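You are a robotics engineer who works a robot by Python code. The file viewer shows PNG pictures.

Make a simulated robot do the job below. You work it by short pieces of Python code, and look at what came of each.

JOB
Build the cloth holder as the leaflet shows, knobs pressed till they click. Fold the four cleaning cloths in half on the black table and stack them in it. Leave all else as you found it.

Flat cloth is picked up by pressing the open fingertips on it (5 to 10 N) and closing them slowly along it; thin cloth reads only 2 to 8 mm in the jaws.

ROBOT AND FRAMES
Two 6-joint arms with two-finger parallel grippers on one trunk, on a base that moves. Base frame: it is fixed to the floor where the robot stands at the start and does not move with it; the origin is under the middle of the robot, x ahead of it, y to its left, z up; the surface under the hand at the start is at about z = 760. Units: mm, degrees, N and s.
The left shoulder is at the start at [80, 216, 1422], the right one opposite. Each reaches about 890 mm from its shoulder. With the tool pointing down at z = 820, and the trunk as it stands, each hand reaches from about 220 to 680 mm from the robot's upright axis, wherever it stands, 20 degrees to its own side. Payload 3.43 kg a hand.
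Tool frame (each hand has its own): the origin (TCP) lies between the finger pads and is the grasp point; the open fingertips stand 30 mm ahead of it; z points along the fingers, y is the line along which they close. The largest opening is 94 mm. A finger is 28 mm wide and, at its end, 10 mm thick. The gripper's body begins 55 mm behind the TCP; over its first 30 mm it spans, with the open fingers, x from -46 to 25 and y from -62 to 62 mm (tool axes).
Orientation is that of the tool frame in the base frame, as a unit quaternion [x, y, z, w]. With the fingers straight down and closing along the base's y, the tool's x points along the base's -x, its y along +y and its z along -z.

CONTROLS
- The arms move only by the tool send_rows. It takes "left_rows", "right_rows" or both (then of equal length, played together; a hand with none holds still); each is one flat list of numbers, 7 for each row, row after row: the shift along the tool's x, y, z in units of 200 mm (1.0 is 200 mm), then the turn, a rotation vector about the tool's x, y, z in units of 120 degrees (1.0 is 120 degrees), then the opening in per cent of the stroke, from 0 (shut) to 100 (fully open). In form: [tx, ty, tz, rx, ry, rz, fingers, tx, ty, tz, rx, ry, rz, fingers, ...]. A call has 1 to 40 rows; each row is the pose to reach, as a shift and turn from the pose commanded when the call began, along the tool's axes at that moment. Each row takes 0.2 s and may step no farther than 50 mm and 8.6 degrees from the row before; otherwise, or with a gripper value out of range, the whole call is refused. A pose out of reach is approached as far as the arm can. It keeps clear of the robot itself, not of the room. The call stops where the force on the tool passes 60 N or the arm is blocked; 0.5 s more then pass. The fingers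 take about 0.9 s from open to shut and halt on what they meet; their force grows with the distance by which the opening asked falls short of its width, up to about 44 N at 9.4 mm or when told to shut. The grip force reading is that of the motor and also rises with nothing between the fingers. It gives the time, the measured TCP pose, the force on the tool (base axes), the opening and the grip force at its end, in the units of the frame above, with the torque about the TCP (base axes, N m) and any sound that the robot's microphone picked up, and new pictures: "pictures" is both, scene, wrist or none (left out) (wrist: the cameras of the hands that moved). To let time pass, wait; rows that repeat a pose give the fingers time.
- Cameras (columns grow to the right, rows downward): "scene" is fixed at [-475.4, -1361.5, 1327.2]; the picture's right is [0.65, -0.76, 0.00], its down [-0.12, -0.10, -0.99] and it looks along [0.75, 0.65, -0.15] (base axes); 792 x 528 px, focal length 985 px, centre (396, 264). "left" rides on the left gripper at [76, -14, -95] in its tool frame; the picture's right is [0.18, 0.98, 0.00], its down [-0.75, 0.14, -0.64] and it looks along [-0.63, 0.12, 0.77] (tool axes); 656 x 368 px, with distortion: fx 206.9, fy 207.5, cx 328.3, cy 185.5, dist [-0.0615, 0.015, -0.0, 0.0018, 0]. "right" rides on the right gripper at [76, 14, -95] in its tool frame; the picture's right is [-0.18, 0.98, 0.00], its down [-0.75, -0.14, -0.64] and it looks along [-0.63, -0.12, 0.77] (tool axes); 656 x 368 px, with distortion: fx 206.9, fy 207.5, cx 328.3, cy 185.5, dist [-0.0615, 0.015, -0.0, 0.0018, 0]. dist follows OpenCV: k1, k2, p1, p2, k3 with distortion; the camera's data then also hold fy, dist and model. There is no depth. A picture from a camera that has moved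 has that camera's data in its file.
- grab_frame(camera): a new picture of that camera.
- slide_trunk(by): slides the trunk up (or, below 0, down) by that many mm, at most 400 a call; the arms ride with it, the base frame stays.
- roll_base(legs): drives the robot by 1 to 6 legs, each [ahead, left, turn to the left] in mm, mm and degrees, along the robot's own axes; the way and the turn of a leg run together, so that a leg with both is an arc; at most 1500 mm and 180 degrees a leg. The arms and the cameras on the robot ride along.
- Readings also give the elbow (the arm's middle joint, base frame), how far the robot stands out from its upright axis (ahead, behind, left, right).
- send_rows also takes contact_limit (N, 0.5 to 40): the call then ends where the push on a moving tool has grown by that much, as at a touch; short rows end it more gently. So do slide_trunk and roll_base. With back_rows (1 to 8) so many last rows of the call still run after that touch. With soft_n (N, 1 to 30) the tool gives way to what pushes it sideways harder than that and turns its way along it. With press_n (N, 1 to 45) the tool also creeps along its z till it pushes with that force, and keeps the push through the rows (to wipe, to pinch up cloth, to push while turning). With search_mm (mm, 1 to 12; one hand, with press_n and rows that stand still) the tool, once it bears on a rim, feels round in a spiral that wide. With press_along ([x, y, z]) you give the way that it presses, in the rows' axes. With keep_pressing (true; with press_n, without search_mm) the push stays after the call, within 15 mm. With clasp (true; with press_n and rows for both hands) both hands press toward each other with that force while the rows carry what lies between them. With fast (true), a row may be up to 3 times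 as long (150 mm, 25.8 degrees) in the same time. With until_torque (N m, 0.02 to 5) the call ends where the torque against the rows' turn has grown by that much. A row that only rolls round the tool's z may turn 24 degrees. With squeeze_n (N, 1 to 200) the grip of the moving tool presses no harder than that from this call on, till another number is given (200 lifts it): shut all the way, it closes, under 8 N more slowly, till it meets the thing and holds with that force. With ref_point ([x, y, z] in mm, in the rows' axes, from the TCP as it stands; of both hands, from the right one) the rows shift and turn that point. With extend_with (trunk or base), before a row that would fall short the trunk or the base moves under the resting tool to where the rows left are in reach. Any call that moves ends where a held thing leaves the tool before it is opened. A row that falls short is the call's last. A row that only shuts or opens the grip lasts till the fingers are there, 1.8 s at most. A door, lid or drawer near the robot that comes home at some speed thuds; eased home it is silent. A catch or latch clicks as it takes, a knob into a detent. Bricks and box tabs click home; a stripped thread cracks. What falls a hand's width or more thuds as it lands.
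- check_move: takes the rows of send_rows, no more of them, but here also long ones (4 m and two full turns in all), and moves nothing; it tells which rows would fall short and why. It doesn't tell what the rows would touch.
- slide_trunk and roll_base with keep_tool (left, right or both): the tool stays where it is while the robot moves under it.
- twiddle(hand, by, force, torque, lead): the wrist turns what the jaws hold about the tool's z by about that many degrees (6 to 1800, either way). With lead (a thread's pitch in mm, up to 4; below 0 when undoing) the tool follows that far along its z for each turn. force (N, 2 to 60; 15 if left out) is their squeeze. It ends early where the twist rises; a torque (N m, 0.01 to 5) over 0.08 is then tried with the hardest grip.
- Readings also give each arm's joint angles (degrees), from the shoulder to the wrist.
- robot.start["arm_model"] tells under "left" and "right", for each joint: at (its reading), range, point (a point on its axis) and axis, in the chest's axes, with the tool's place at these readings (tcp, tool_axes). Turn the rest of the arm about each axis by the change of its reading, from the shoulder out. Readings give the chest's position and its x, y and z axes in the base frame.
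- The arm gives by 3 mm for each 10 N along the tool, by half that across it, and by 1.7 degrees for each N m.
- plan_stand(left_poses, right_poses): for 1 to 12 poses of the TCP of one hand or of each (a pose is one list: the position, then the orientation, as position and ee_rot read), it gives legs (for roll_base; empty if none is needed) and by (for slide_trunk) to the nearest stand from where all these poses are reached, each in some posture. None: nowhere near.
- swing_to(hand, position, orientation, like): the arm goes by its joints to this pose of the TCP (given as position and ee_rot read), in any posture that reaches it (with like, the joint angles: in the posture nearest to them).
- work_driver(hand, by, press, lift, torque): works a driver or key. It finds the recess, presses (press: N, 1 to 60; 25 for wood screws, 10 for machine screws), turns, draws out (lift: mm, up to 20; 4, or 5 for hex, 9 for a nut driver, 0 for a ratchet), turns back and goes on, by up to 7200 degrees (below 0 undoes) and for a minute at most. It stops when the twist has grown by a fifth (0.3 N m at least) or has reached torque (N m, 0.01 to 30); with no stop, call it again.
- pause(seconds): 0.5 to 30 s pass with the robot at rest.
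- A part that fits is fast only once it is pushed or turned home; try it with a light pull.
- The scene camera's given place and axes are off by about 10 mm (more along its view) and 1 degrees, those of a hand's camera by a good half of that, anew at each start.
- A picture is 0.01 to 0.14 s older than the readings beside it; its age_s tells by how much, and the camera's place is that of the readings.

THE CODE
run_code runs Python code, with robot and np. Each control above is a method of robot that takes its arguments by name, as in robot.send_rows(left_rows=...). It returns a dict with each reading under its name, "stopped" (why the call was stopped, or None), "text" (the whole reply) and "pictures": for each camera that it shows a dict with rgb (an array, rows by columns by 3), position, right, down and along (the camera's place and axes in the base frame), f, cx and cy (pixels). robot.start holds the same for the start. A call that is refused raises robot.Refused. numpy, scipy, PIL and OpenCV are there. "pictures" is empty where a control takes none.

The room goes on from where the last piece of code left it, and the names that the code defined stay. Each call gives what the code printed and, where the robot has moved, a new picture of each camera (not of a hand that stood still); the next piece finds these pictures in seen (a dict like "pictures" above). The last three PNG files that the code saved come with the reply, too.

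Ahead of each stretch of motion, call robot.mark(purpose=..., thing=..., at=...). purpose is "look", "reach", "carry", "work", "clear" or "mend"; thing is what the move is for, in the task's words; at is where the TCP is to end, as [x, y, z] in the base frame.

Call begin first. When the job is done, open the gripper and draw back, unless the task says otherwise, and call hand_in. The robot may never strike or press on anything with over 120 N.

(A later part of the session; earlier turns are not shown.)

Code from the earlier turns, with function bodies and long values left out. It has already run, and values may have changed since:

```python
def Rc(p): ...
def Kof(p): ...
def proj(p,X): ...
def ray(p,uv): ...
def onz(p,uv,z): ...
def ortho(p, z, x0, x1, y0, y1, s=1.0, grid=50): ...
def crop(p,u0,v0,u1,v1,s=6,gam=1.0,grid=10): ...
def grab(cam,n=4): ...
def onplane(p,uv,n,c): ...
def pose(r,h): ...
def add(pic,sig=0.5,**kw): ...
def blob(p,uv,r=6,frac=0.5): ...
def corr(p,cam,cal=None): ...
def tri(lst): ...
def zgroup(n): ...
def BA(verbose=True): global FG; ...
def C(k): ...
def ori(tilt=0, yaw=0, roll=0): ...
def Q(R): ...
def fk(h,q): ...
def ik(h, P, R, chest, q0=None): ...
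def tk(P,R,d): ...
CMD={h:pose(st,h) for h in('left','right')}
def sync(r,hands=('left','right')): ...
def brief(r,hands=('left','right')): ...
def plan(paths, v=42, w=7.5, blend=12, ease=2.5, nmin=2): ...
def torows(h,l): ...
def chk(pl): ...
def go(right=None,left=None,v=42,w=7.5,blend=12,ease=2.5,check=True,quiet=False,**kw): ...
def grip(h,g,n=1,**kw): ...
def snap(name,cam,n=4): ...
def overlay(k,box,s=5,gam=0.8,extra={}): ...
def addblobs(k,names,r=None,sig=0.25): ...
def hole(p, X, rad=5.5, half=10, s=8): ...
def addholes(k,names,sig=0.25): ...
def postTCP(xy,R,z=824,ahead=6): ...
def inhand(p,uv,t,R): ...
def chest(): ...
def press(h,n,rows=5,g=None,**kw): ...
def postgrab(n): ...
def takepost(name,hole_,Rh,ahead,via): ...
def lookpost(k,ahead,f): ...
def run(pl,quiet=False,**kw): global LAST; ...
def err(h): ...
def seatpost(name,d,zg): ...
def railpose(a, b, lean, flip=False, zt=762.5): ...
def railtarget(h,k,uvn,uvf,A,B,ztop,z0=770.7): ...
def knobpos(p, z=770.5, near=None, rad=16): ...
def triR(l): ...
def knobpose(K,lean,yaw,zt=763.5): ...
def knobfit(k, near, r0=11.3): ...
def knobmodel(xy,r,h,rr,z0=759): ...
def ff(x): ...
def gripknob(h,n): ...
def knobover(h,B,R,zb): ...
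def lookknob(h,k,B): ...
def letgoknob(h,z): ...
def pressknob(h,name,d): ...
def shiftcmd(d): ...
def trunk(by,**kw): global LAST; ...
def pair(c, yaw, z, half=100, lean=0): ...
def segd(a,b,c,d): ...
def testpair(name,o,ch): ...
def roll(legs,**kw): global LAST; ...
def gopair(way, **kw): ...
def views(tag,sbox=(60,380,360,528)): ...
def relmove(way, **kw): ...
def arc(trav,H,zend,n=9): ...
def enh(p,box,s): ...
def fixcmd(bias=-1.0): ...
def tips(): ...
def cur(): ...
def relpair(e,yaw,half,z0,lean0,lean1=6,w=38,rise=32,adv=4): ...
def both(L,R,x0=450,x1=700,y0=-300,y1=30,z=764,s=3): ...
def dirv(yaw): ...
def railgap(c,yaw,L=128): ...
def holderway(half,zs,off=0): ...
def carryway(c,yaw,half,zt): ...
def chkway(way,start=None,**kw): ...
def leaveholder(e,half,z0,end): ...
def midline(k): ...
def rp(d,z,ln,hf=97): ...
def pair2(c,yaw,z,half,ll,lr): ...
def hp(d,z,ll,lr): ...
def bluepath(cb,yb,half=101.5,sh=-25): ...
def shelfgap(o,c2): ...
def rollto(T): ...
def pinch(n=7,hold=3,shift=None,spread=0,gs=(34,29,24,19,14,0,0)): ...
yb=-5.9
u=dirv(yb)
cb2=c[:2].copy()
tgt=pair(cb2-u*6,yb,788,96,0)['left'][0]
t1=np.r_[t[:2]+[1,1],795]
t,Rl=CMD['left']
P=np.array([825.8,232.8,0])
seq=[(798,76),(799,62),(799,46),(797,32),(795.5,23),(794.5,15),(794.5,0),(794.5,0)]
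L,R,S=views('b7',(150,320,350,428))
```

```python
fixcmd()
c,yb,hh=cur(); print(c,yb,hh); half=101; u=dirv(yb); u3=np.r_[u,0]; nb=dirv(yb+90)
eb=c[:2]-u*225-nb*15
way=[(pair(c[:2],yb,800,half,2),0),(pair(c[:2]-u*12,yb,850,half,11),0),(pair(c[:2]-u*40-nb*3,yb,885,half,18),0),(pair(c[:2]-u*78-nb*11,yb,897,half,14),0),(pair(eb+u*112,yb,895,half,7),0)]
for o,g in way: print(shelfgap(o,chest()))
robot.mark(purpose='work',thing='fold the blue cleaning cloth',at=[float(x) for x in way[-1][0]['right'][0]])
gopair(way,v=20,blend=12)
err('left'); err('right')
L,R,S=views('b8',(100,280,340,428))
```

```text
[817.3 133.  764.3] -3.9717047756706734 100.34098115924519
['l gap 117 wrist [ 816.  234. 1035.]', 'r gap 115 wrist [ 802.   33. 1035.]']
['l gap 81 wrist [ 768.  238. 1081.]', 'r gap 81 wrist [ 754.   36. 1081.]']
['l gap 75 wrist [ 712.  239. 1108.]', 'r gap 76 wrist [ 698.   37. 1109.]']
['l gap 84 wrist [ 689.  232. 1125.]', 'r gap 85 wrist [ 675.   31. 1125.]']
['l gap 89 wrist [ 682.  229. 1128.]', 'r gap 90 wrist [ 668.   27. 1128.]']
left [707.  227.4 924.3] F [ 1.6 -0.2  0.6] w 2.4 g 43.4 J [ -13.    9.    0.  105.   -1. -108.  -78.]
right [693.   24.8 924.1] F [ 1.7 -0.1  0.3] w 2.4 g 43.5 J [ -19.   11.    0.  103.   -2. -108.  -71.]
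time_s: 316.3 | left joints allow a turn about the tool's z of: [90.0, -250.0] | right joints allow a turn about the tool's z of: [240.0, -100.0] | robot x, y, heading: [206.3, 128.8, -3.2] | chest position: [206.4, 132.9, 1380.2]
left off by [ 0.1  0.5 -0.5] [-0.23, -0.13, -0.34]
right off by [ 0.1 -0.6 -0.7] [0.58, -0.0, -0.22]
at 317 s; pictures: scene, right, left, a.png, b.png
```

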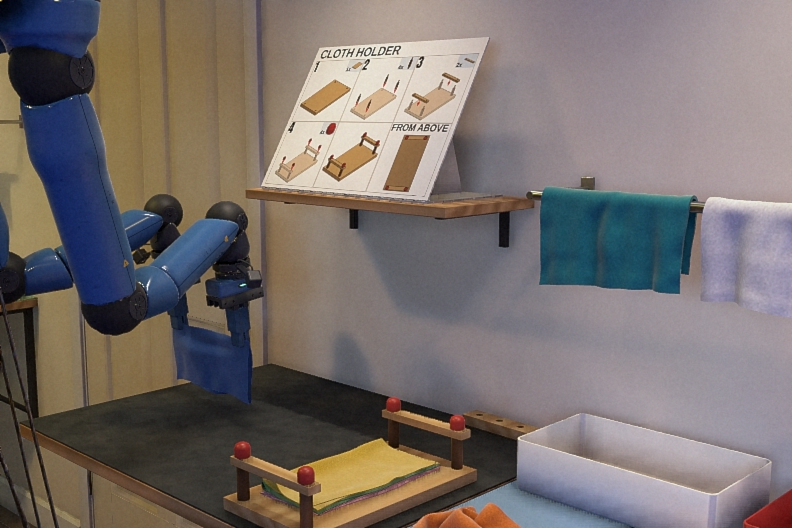

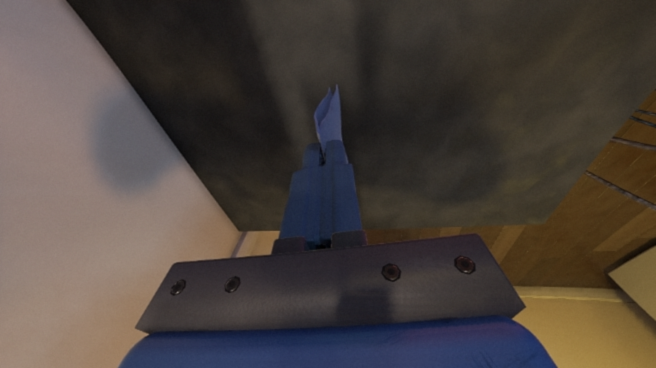

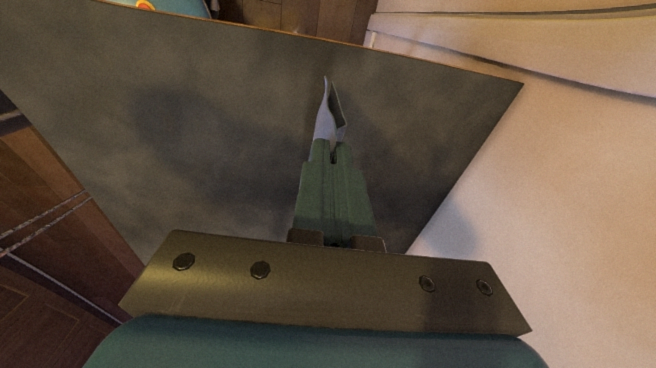

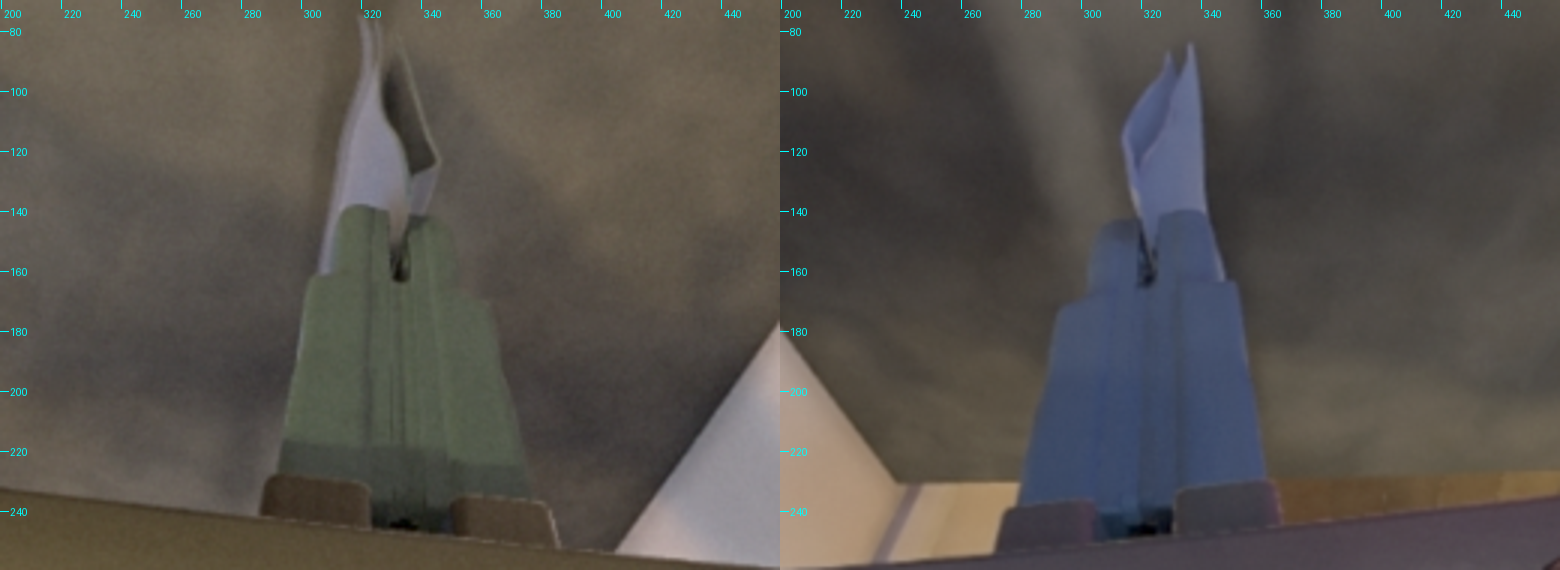

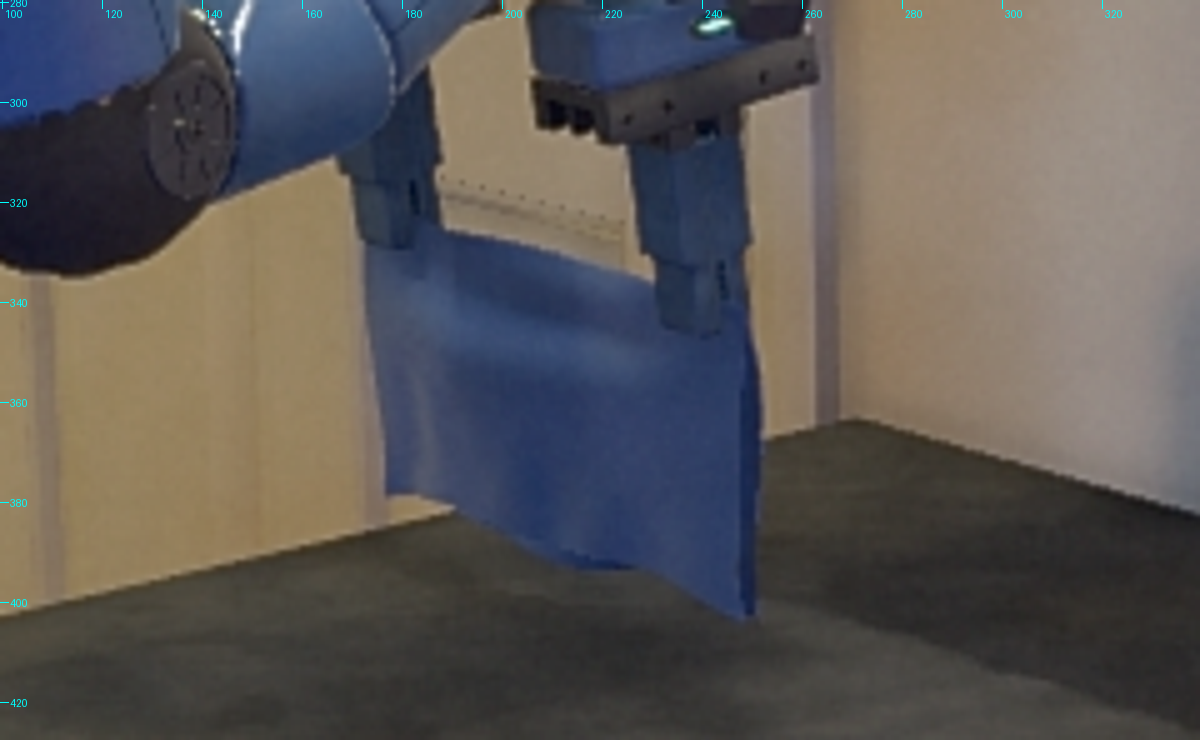

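```python
way=[(pair(eb+u*d,yb,z,half,ln),0) for d,z,ln in((114,876,7),(95,850,10),(55,815,18),(20,790,26),(0,778,30))]
robot.mark(purpose='work',thing='fold the blue cleaning cloth',at=[float(x) for x in way[-1][0]['right'][0]])
gopair(way,v=18,blend=10)
L,R,S=views('b9',(60,340,300,468))
```

```text
left [583.9 236.2 802.8] F [-0.2  1.8  1.4] w 2.4 g 44.3 J [-25. -23.   0. 110. -14. -60. -62.]
right [569.7  34.5 804.1] F [0.6 0.5 0. ] w 2.4 g 43.9 J [-37. -19.   0. 108. -19. -66. -48.]
time_s: 320.4 | left joints allow a turn about the tool's z of: [110.0, -230.0] | right joints allow a turn about the tool's z of: [220.0, -120.0] | robot x, y, heading: [206.3, 128.8, -3.2] | chest position: [206.3, 132.8, 1380.2]
at 320 s; pictures: scene, right, left, a.png, b.png
```

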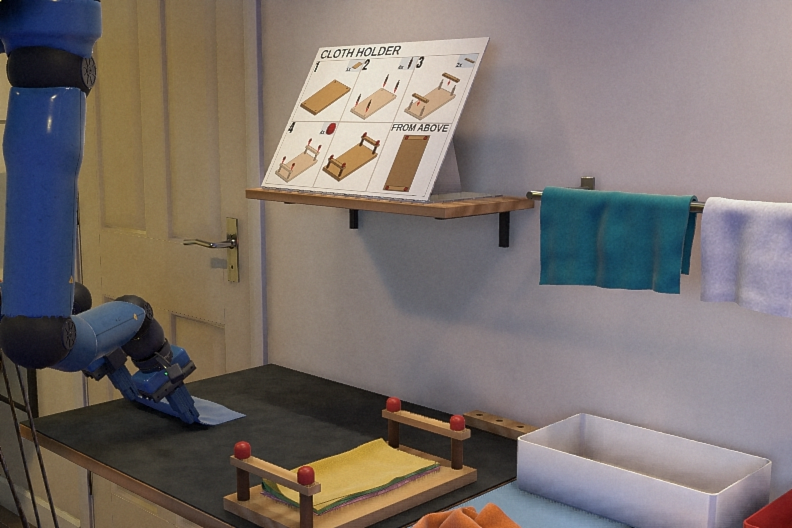

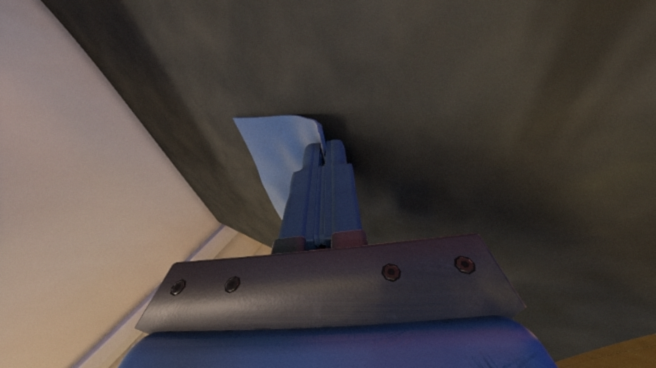

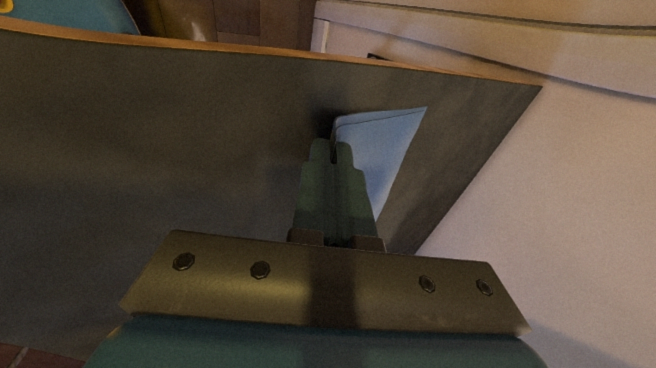

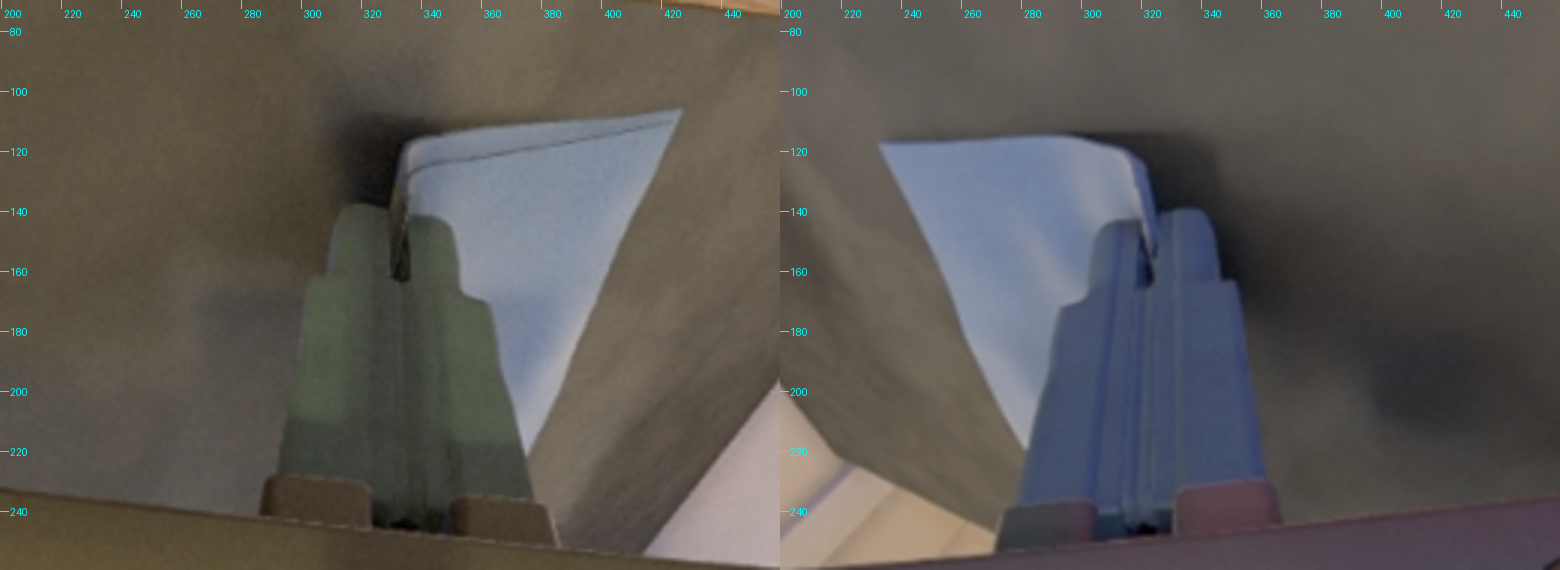

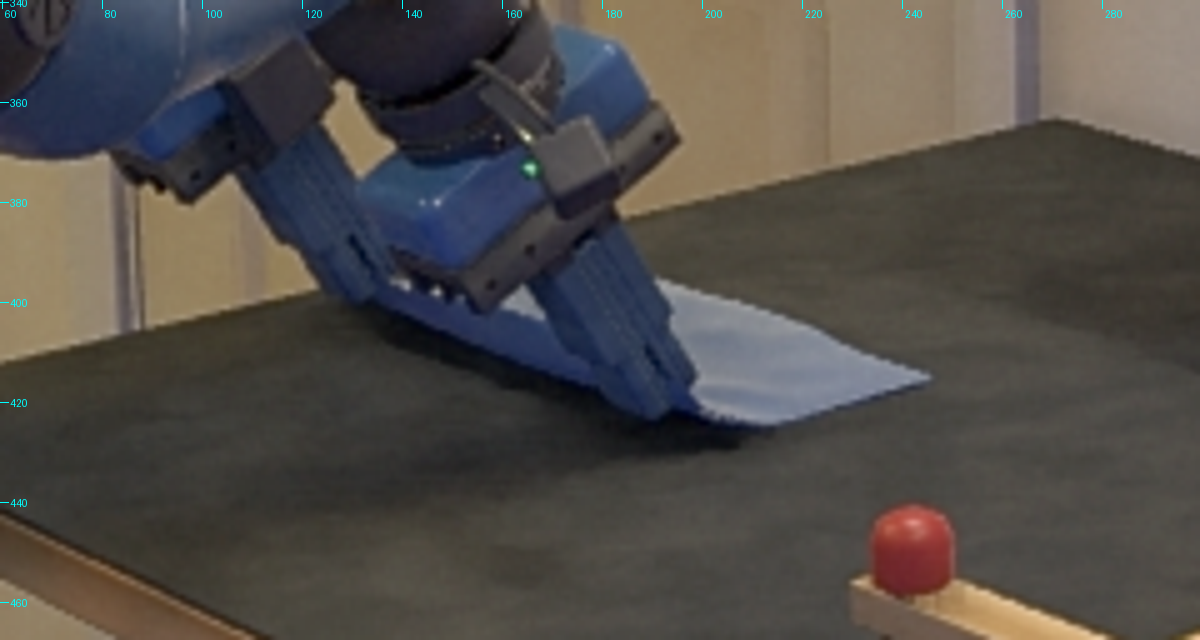

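```python
pl=relpair(eb,yb,half,778,30)
t=chk(pl); print(t[:300])
if 'every row' in t:
    robot.mark(purpose='clear',thing='blue cleaning cloth',at=[float(x) for x in pl['right'][-1][0]])
    run(pl)
    L,R,S=views('b10',(60,340,300,468))
    both(L,R,540,760,-20,290,763,3)
```

```text
every row is in reach
left [600.6 235.4 835.3] F [-2.3  0.8  0.5] w 37.4 g 0.0 J [-17.  -9.   0. 110.  -2. -95. -74.]
right [586.7  33.2 835.9] F [-1.3 -0.9  0.8] w 37.4 g 0.0 J [-26.  -6.   0. 107.  -2. -96. -64.]
time_s: 323.5 | left joints allow a turn about the tool's z of: [90.0, -240.0] | right joints allow a turn about the tool's z of: [230.0, -100.0] | robot x, y, heading: [206.3, 128.8, -3.2] | chest position: [206.7, 132.8, 1380.2]
at 324 s; pictures: scene, right, left, a.png, b.png, c.png
```

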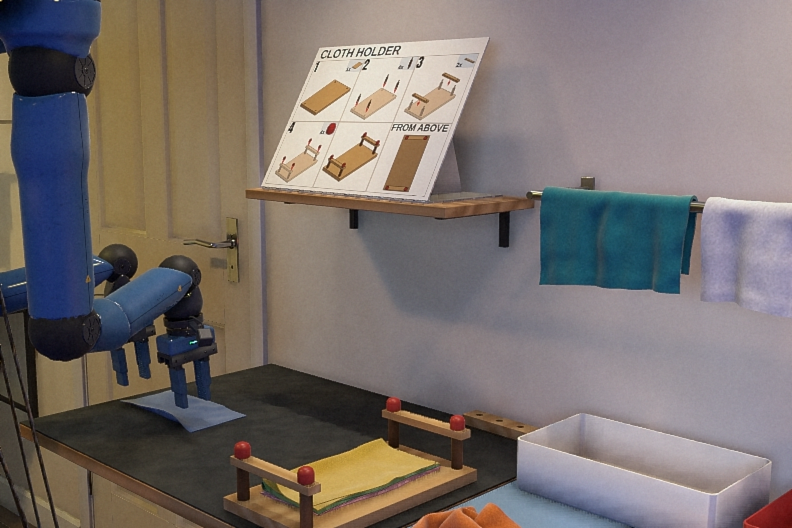

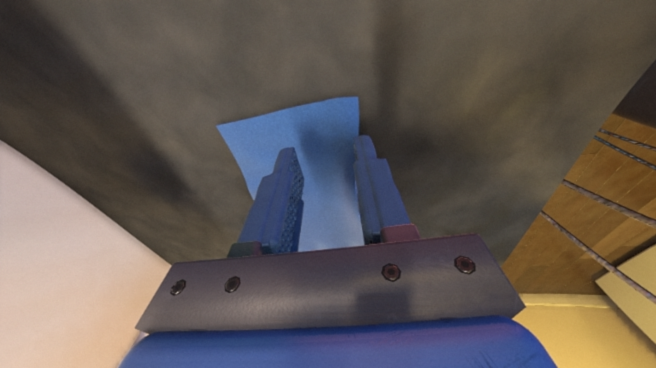

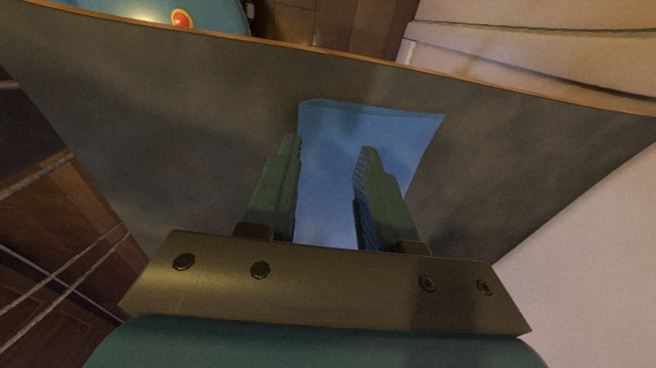

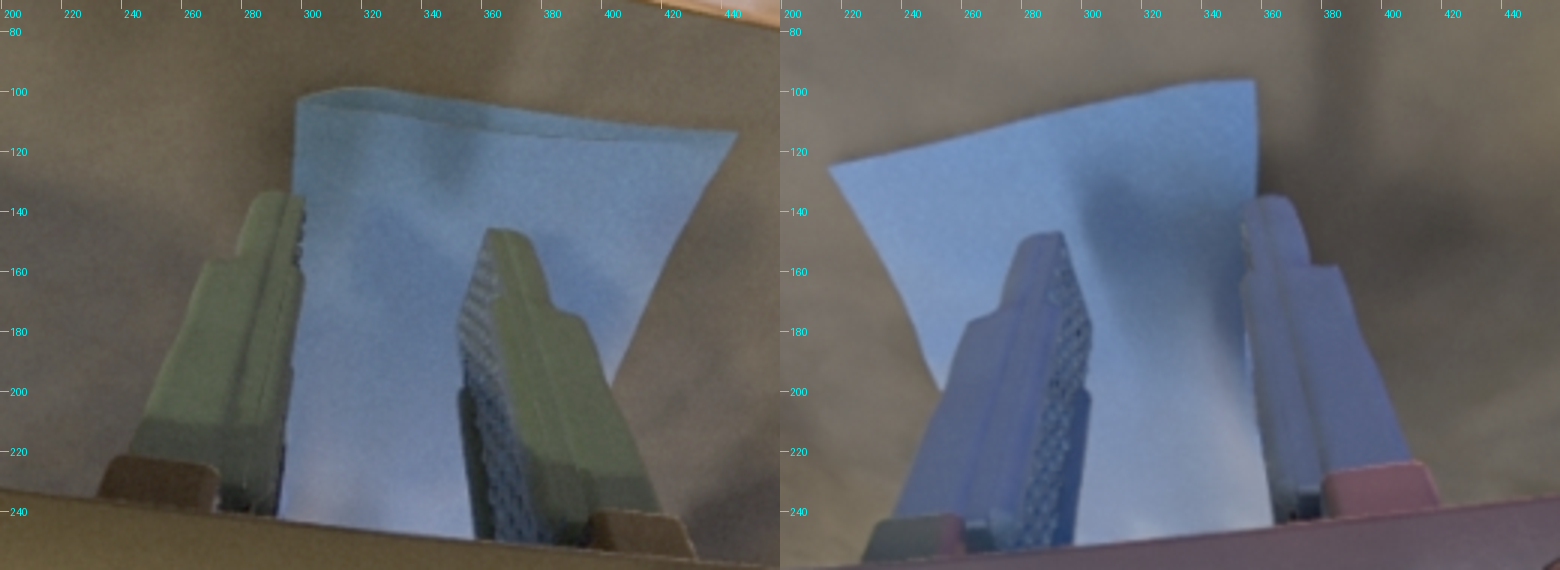

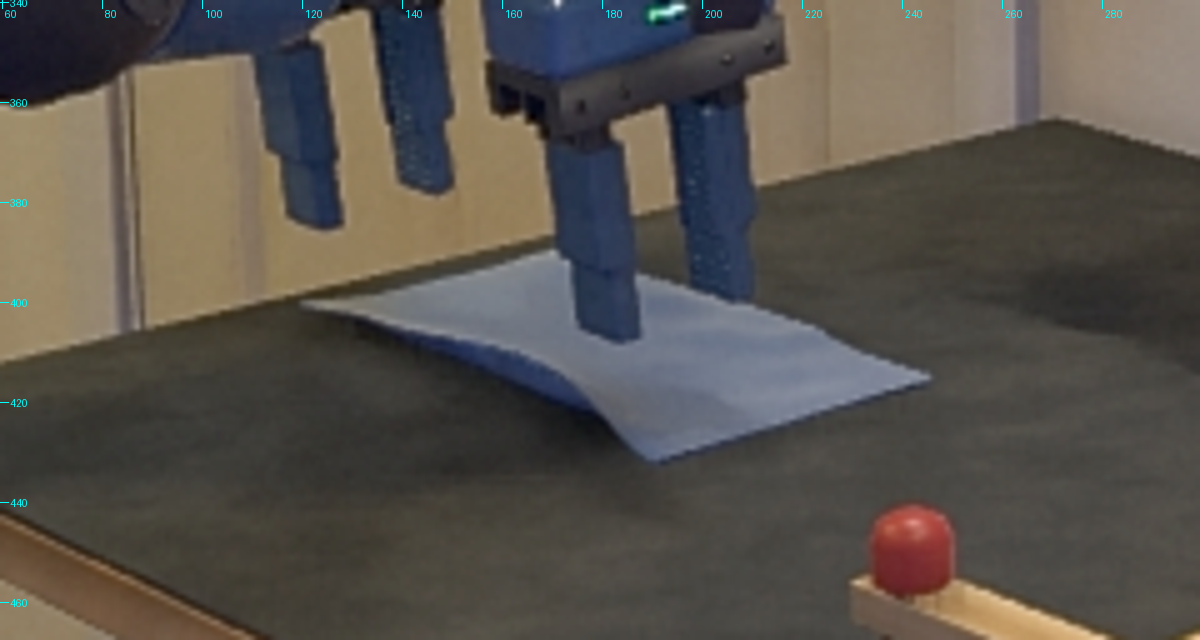

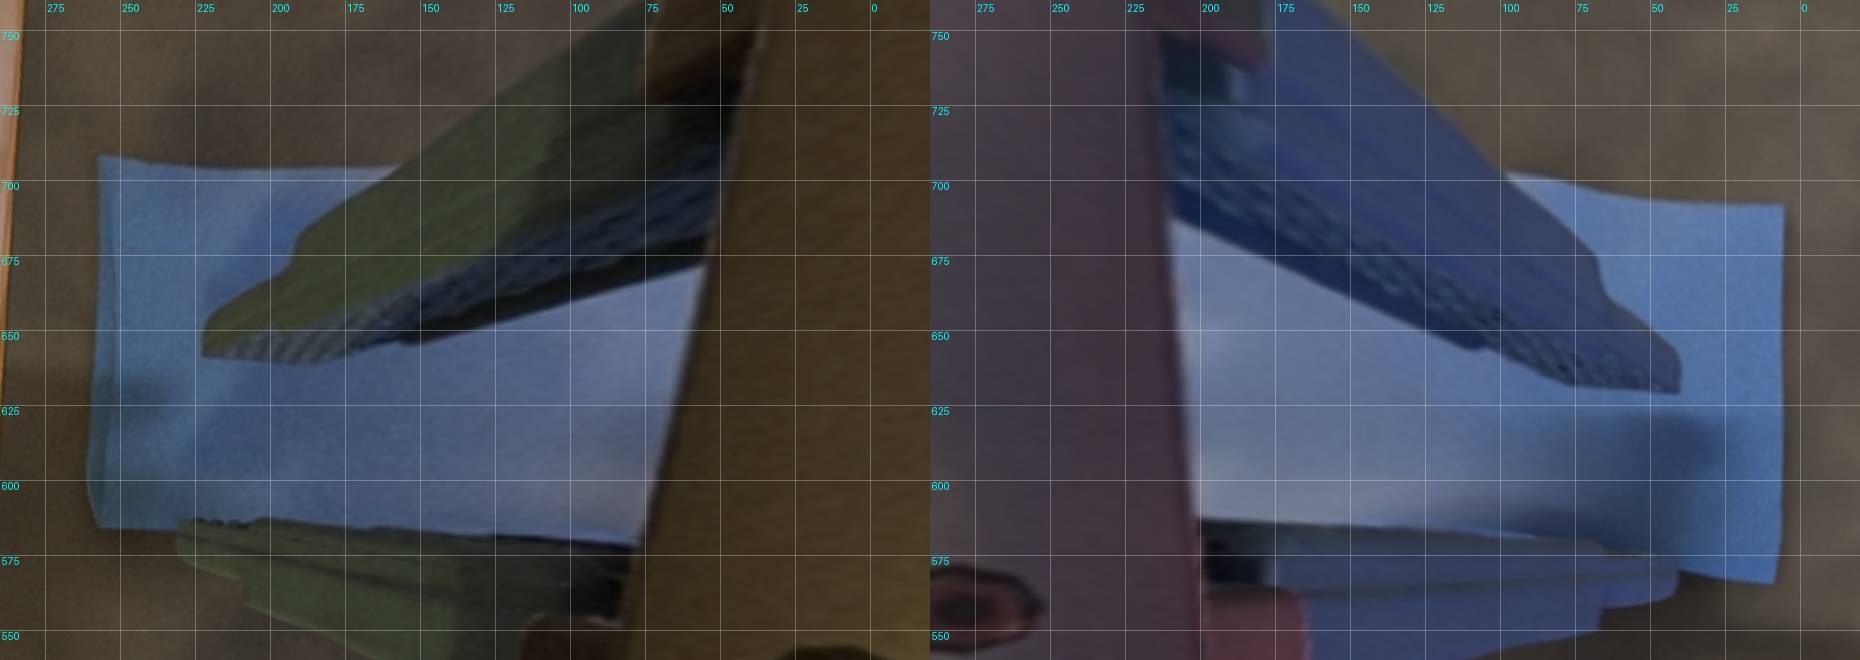

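```python
cf=np.array([575.5,133.]); yaw=-4.3; u=dirv(yaw); u3=np.r_[u,0]
fixcmd()
robot.mark(purpose='reach',thing='folded blue cleaning cloth',at=[float(x) for x in pair(cf+u*10,yaw,768,100,6)['right'][0]])
gopair([(pair(cf+u*10,yaw,785,100,6),38),(pair(cf+u*10,yaw,768,100,6),38)],v=20)
robot.mark(purpose='work',thing='folded blue cleaning cloth',at=[float(x) for x in pair(cf+u*23,yaw,761,100,6)['right'][0]])
r=pinch(7,shift=u3*13,gs=(33,28,24,20,16,13,0,0))
print(tips(), cur())
L,R,S=views('b11',(60,340,300,468))
```

```text
left [589.4 232.  797.8] F [-1.3  0.8  0. ] w 37.4 g 0.1 J [-19. -10.   0. 104.  -2. -88. -72.]
right [574.2  32.3 797.4] F [ 0.4  0.  -0.8] w 37.4 g 0.0 J [-26.  -8.   0. 102.  -2. -88. -63.]
time_s: 325.6 | left joints allow a turn about the tool's z of: [100.0, -240.0] | right joints allow a turn about the tool's z of: [230.0, -110.0] | robot x, y, heading: [206.3, 128.8, -3.2] | chest position: [206.3, 132.9, 1380.2]
left [600.8 230.5 791.5] F [-7.7  1.3  7.4] w 4.5 g 14.4 J [-18.  -8.   0. 101.  -2. -87. -73.]
right [586.4  32.9 792.4] F [-3.6  1.6  6.8] w 2.4 g 43.4 J [-26.  -6.   0.  99.  -2. -88. -63.]
time_s: 328.6 | left joints allow a turn about the tool's z of: [100.0, -240.0] | right joints allow a turn about the tool's z of: [230.0, -100.0] | robot x, y, heading: [206.2, 128.8, -3.2] | chest position: [204.1, 133.2, 1380.2]
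{'left': array([604.1, 230.3, 759.9]), 'right': array([589.7,  32.7, 760.8])} (array([596.9, 131.5, 760.4]), np.float64(-4.168032976747497), np.float64(99.06200078738568))
at 329 s; pictures: scene, right, left, a.png, b.png
```

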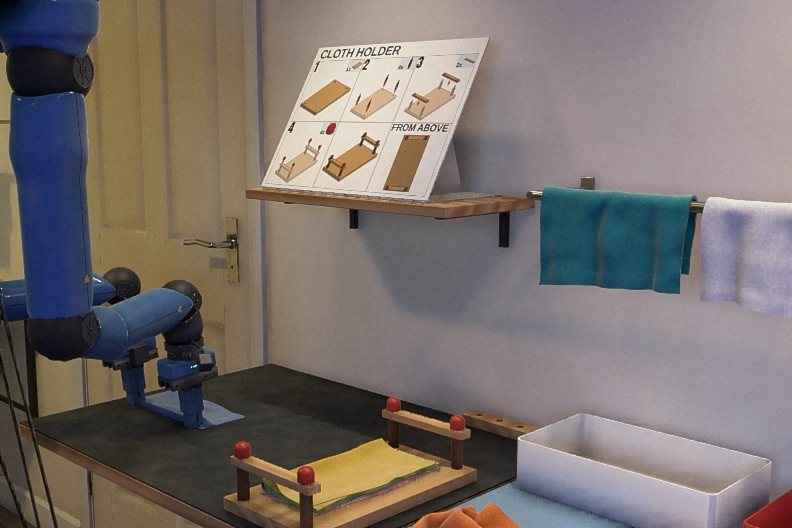

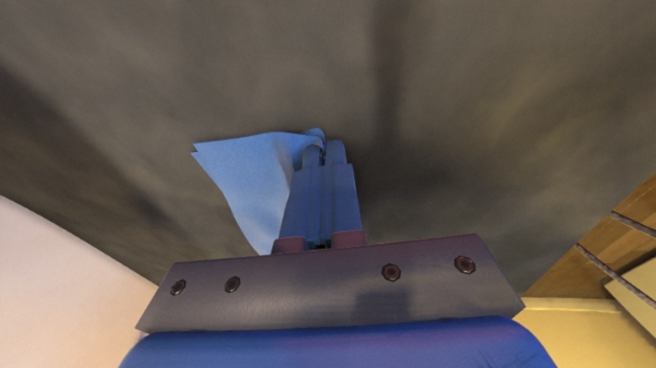

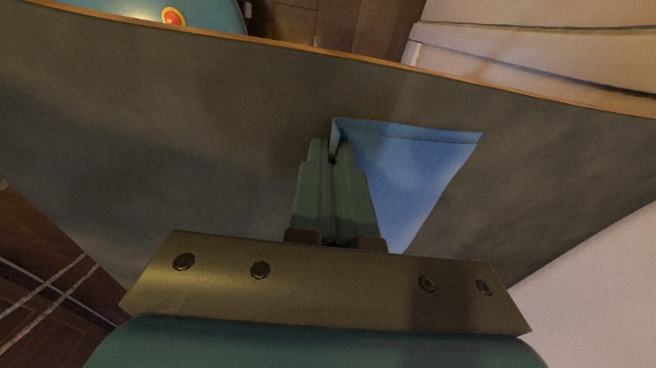

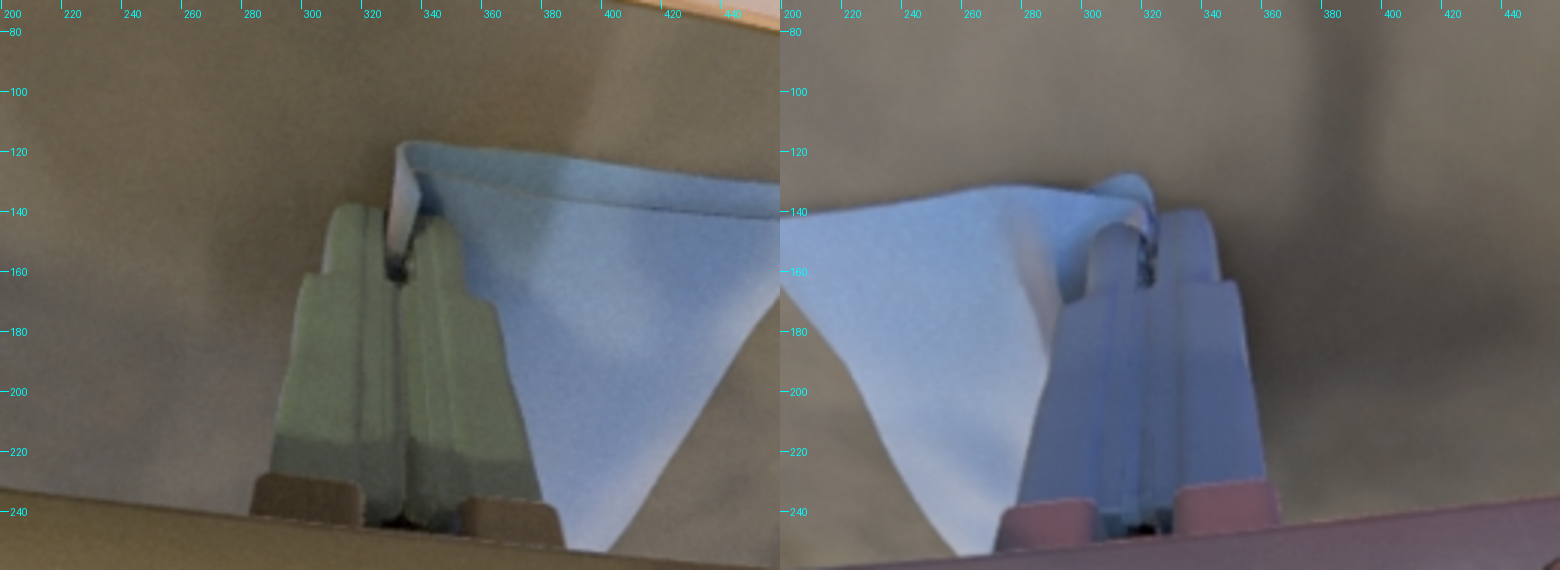

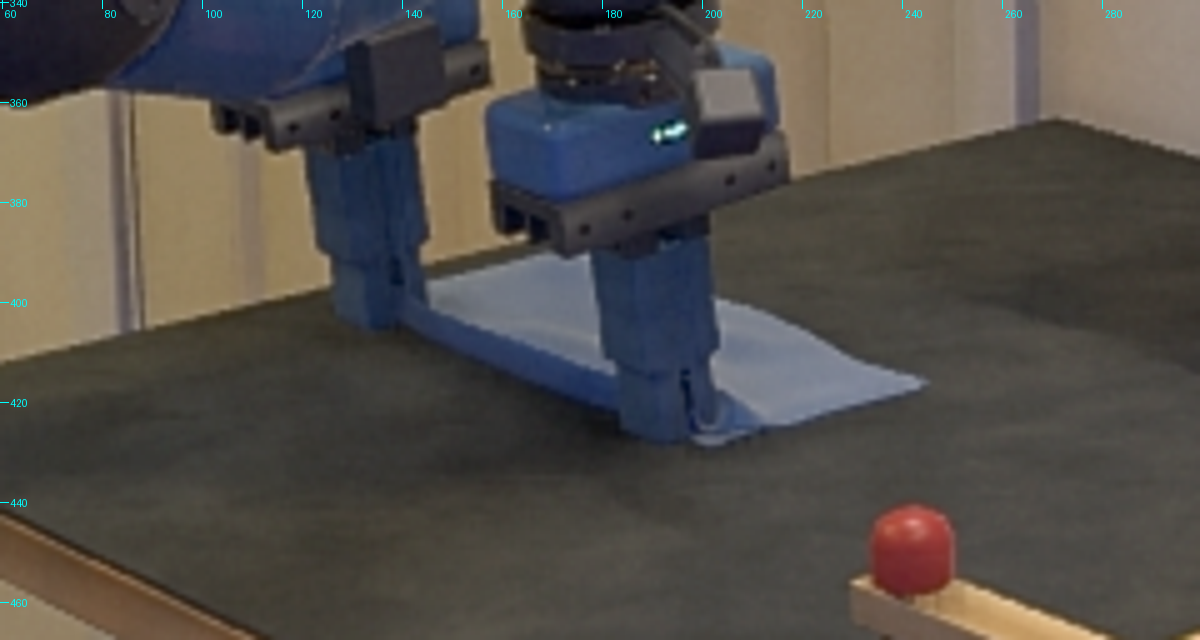

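```python
for h in CMD: CMD[h]=(CMD[h][0]+u3*2.5+[0,0,0.7],CMD[h][1])
c,yaw,_=cur(); half=100.5
way=[(pair(c[:2],yaw,785,half,6),0)]
robot.mark(purpose='carry',thing='folded blue cleaning cloth',at=[float(x) for x in way[-1][0]['right'][0]])
gopair(way,v=14,ease=1)
L,R,S=views('b12',(60,340,300,468))
```

```text
left [603.2 231.9 814. ] F [-1.  -3.4 -1.6] w 2.8 g 7.2 J [-18.  -8.   0. 105.  -1. -91. -73.]
right [588.4  30.7 813.5] F [ 1.2  3.7 -0.3] w 2.4 g 43.5 J [-25.  -6.   0. 103.  -2. -91. -64.]
time_s: 329.7 | left joints allow a turn about the tool's z of: [90.0, -240.0] | right joints allow a turn about the tool's z of: [230.0, -100.0] | robot x, y, heading: [206.3, 128.7, -3.2] | chest position: [206.4, 132.8, 1380.1]
at 330 s; pictures: scene, right, left, a.png, b.png
```

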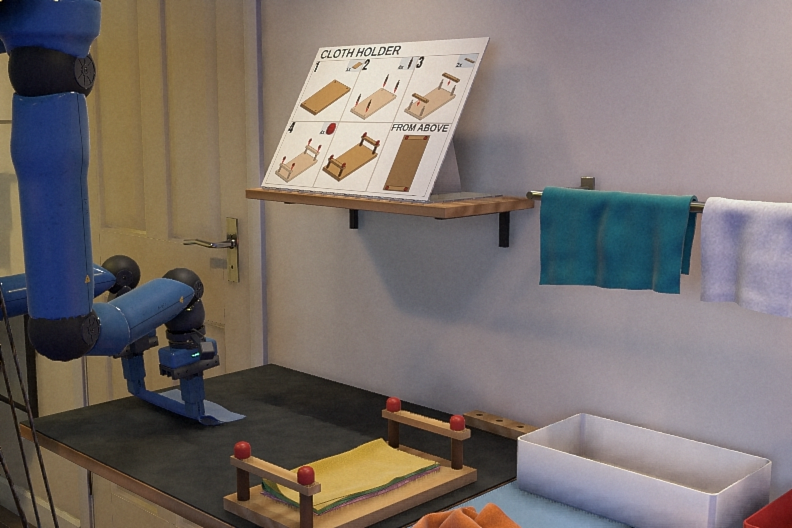

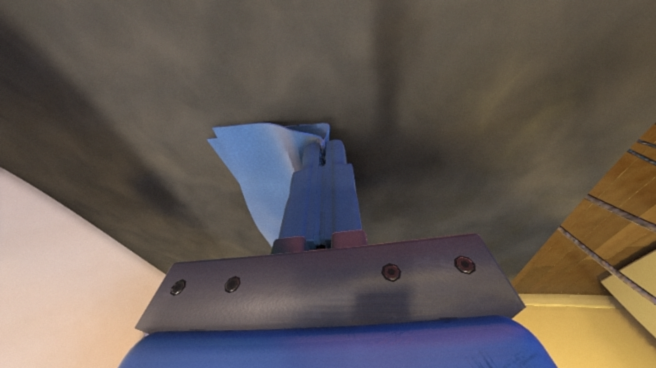

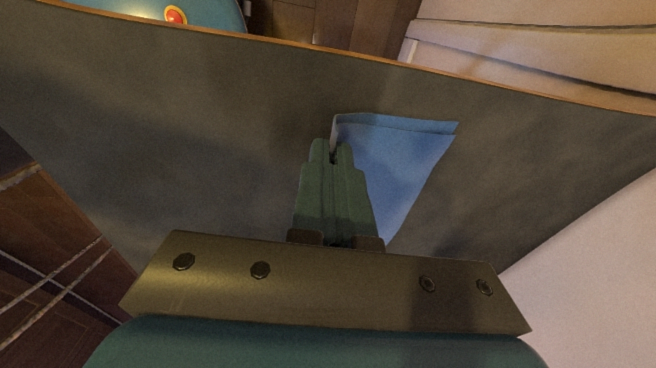

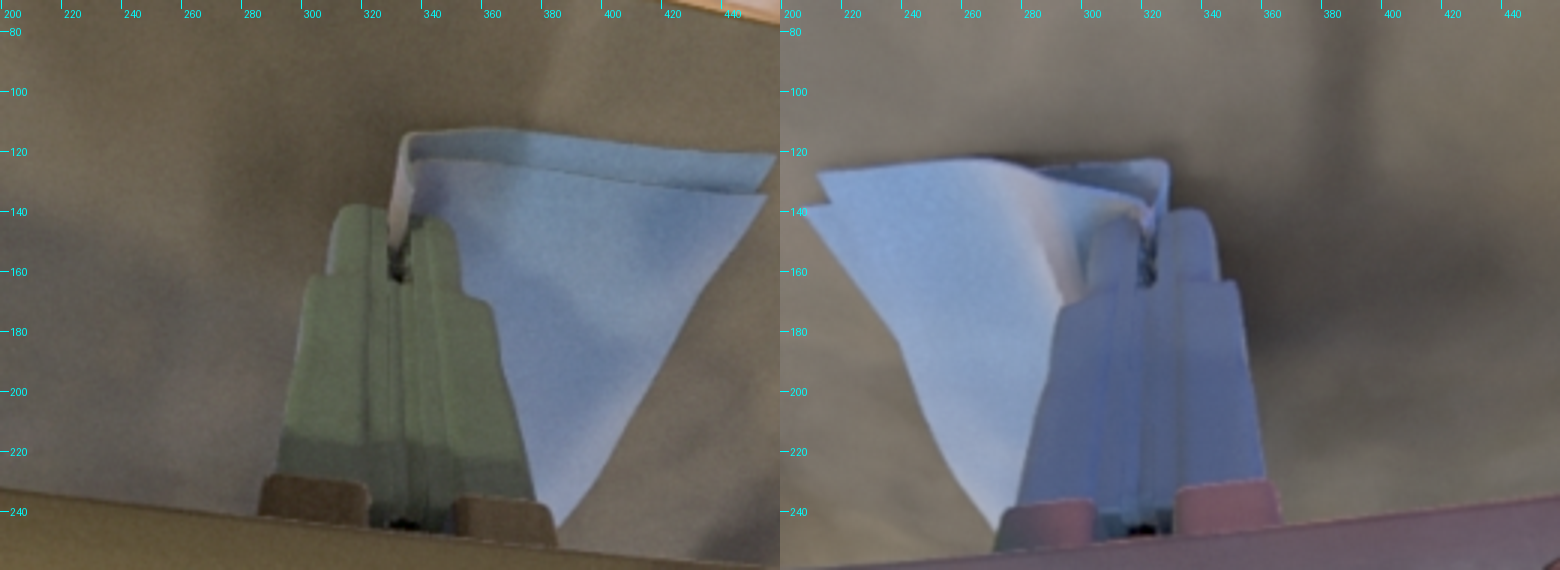

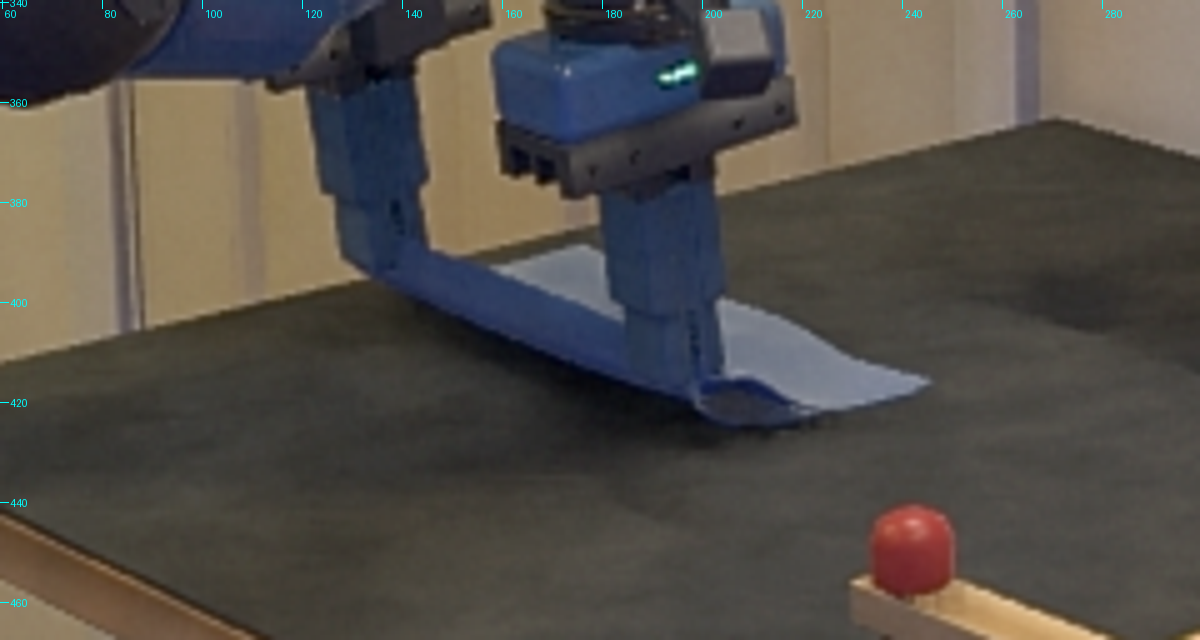

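```python
half=100
way=[(pair(c[:2]+u*8+[0,8],yaw,860,half,6),0)]
robot.mark(purpose='carry',thing='folded blue cleaning cloth',at=[float(x) for x in way[-1][0]['right'][0]+[0,0,100]])
gopair(way,v=24,ease=1.5)
r=trunk(100)
L,R,S=views('b13',(60,250,300,428))
```

```text
left [610.5 239.5 889.2] F [-0.3 -3.8 -1.8] w 2.8 g 6.2 J [ -16.   -6.    0.  117.   -1. -105.  -75.]
right [595.9  38.7 888.1] F [ 0.2  2.7 -1.8] w 2.4 g 43.7 J [ -26.   -3.    0.  114.   -2. -105.  -64.]
time_s: 331.4 | left joints allow a turn about the tool's z of: [90.0, -240.0] | right joints allow a turn about the tool's z of: [230.0, -100.0] | robot x, y, heading: [206.3, 128.8, -3.2] | chest position: [206.3, 132.9, 1380.2]
left [610.6 238.4 988.3] F [-1.3 -2.2 -1.9] w 2.8 g 6.6 J [ -16.   -6.    0.  117.   -1. -105.  -75.]
right [595.8  38.  988.1] F [0.9 1.7 1. ] w 2.4 g 43.9 J [ -26.   -3.    0.  114.   -2. -105.  -64.]
time_s: 333.4 | robot x, y, heading: [206.3, 128.8, -3.2] | chest position: [206.5, 132.8, 1480.0]
left off by [-0.9 -0.2 -1.3] [-0.26, 0.01, -0.15]
right off by [-1.2 -1.2 -1.5] [0.73, 0.13, -0.42]
at 335 s; pictures: scene, right, left, a.png, b.png
```

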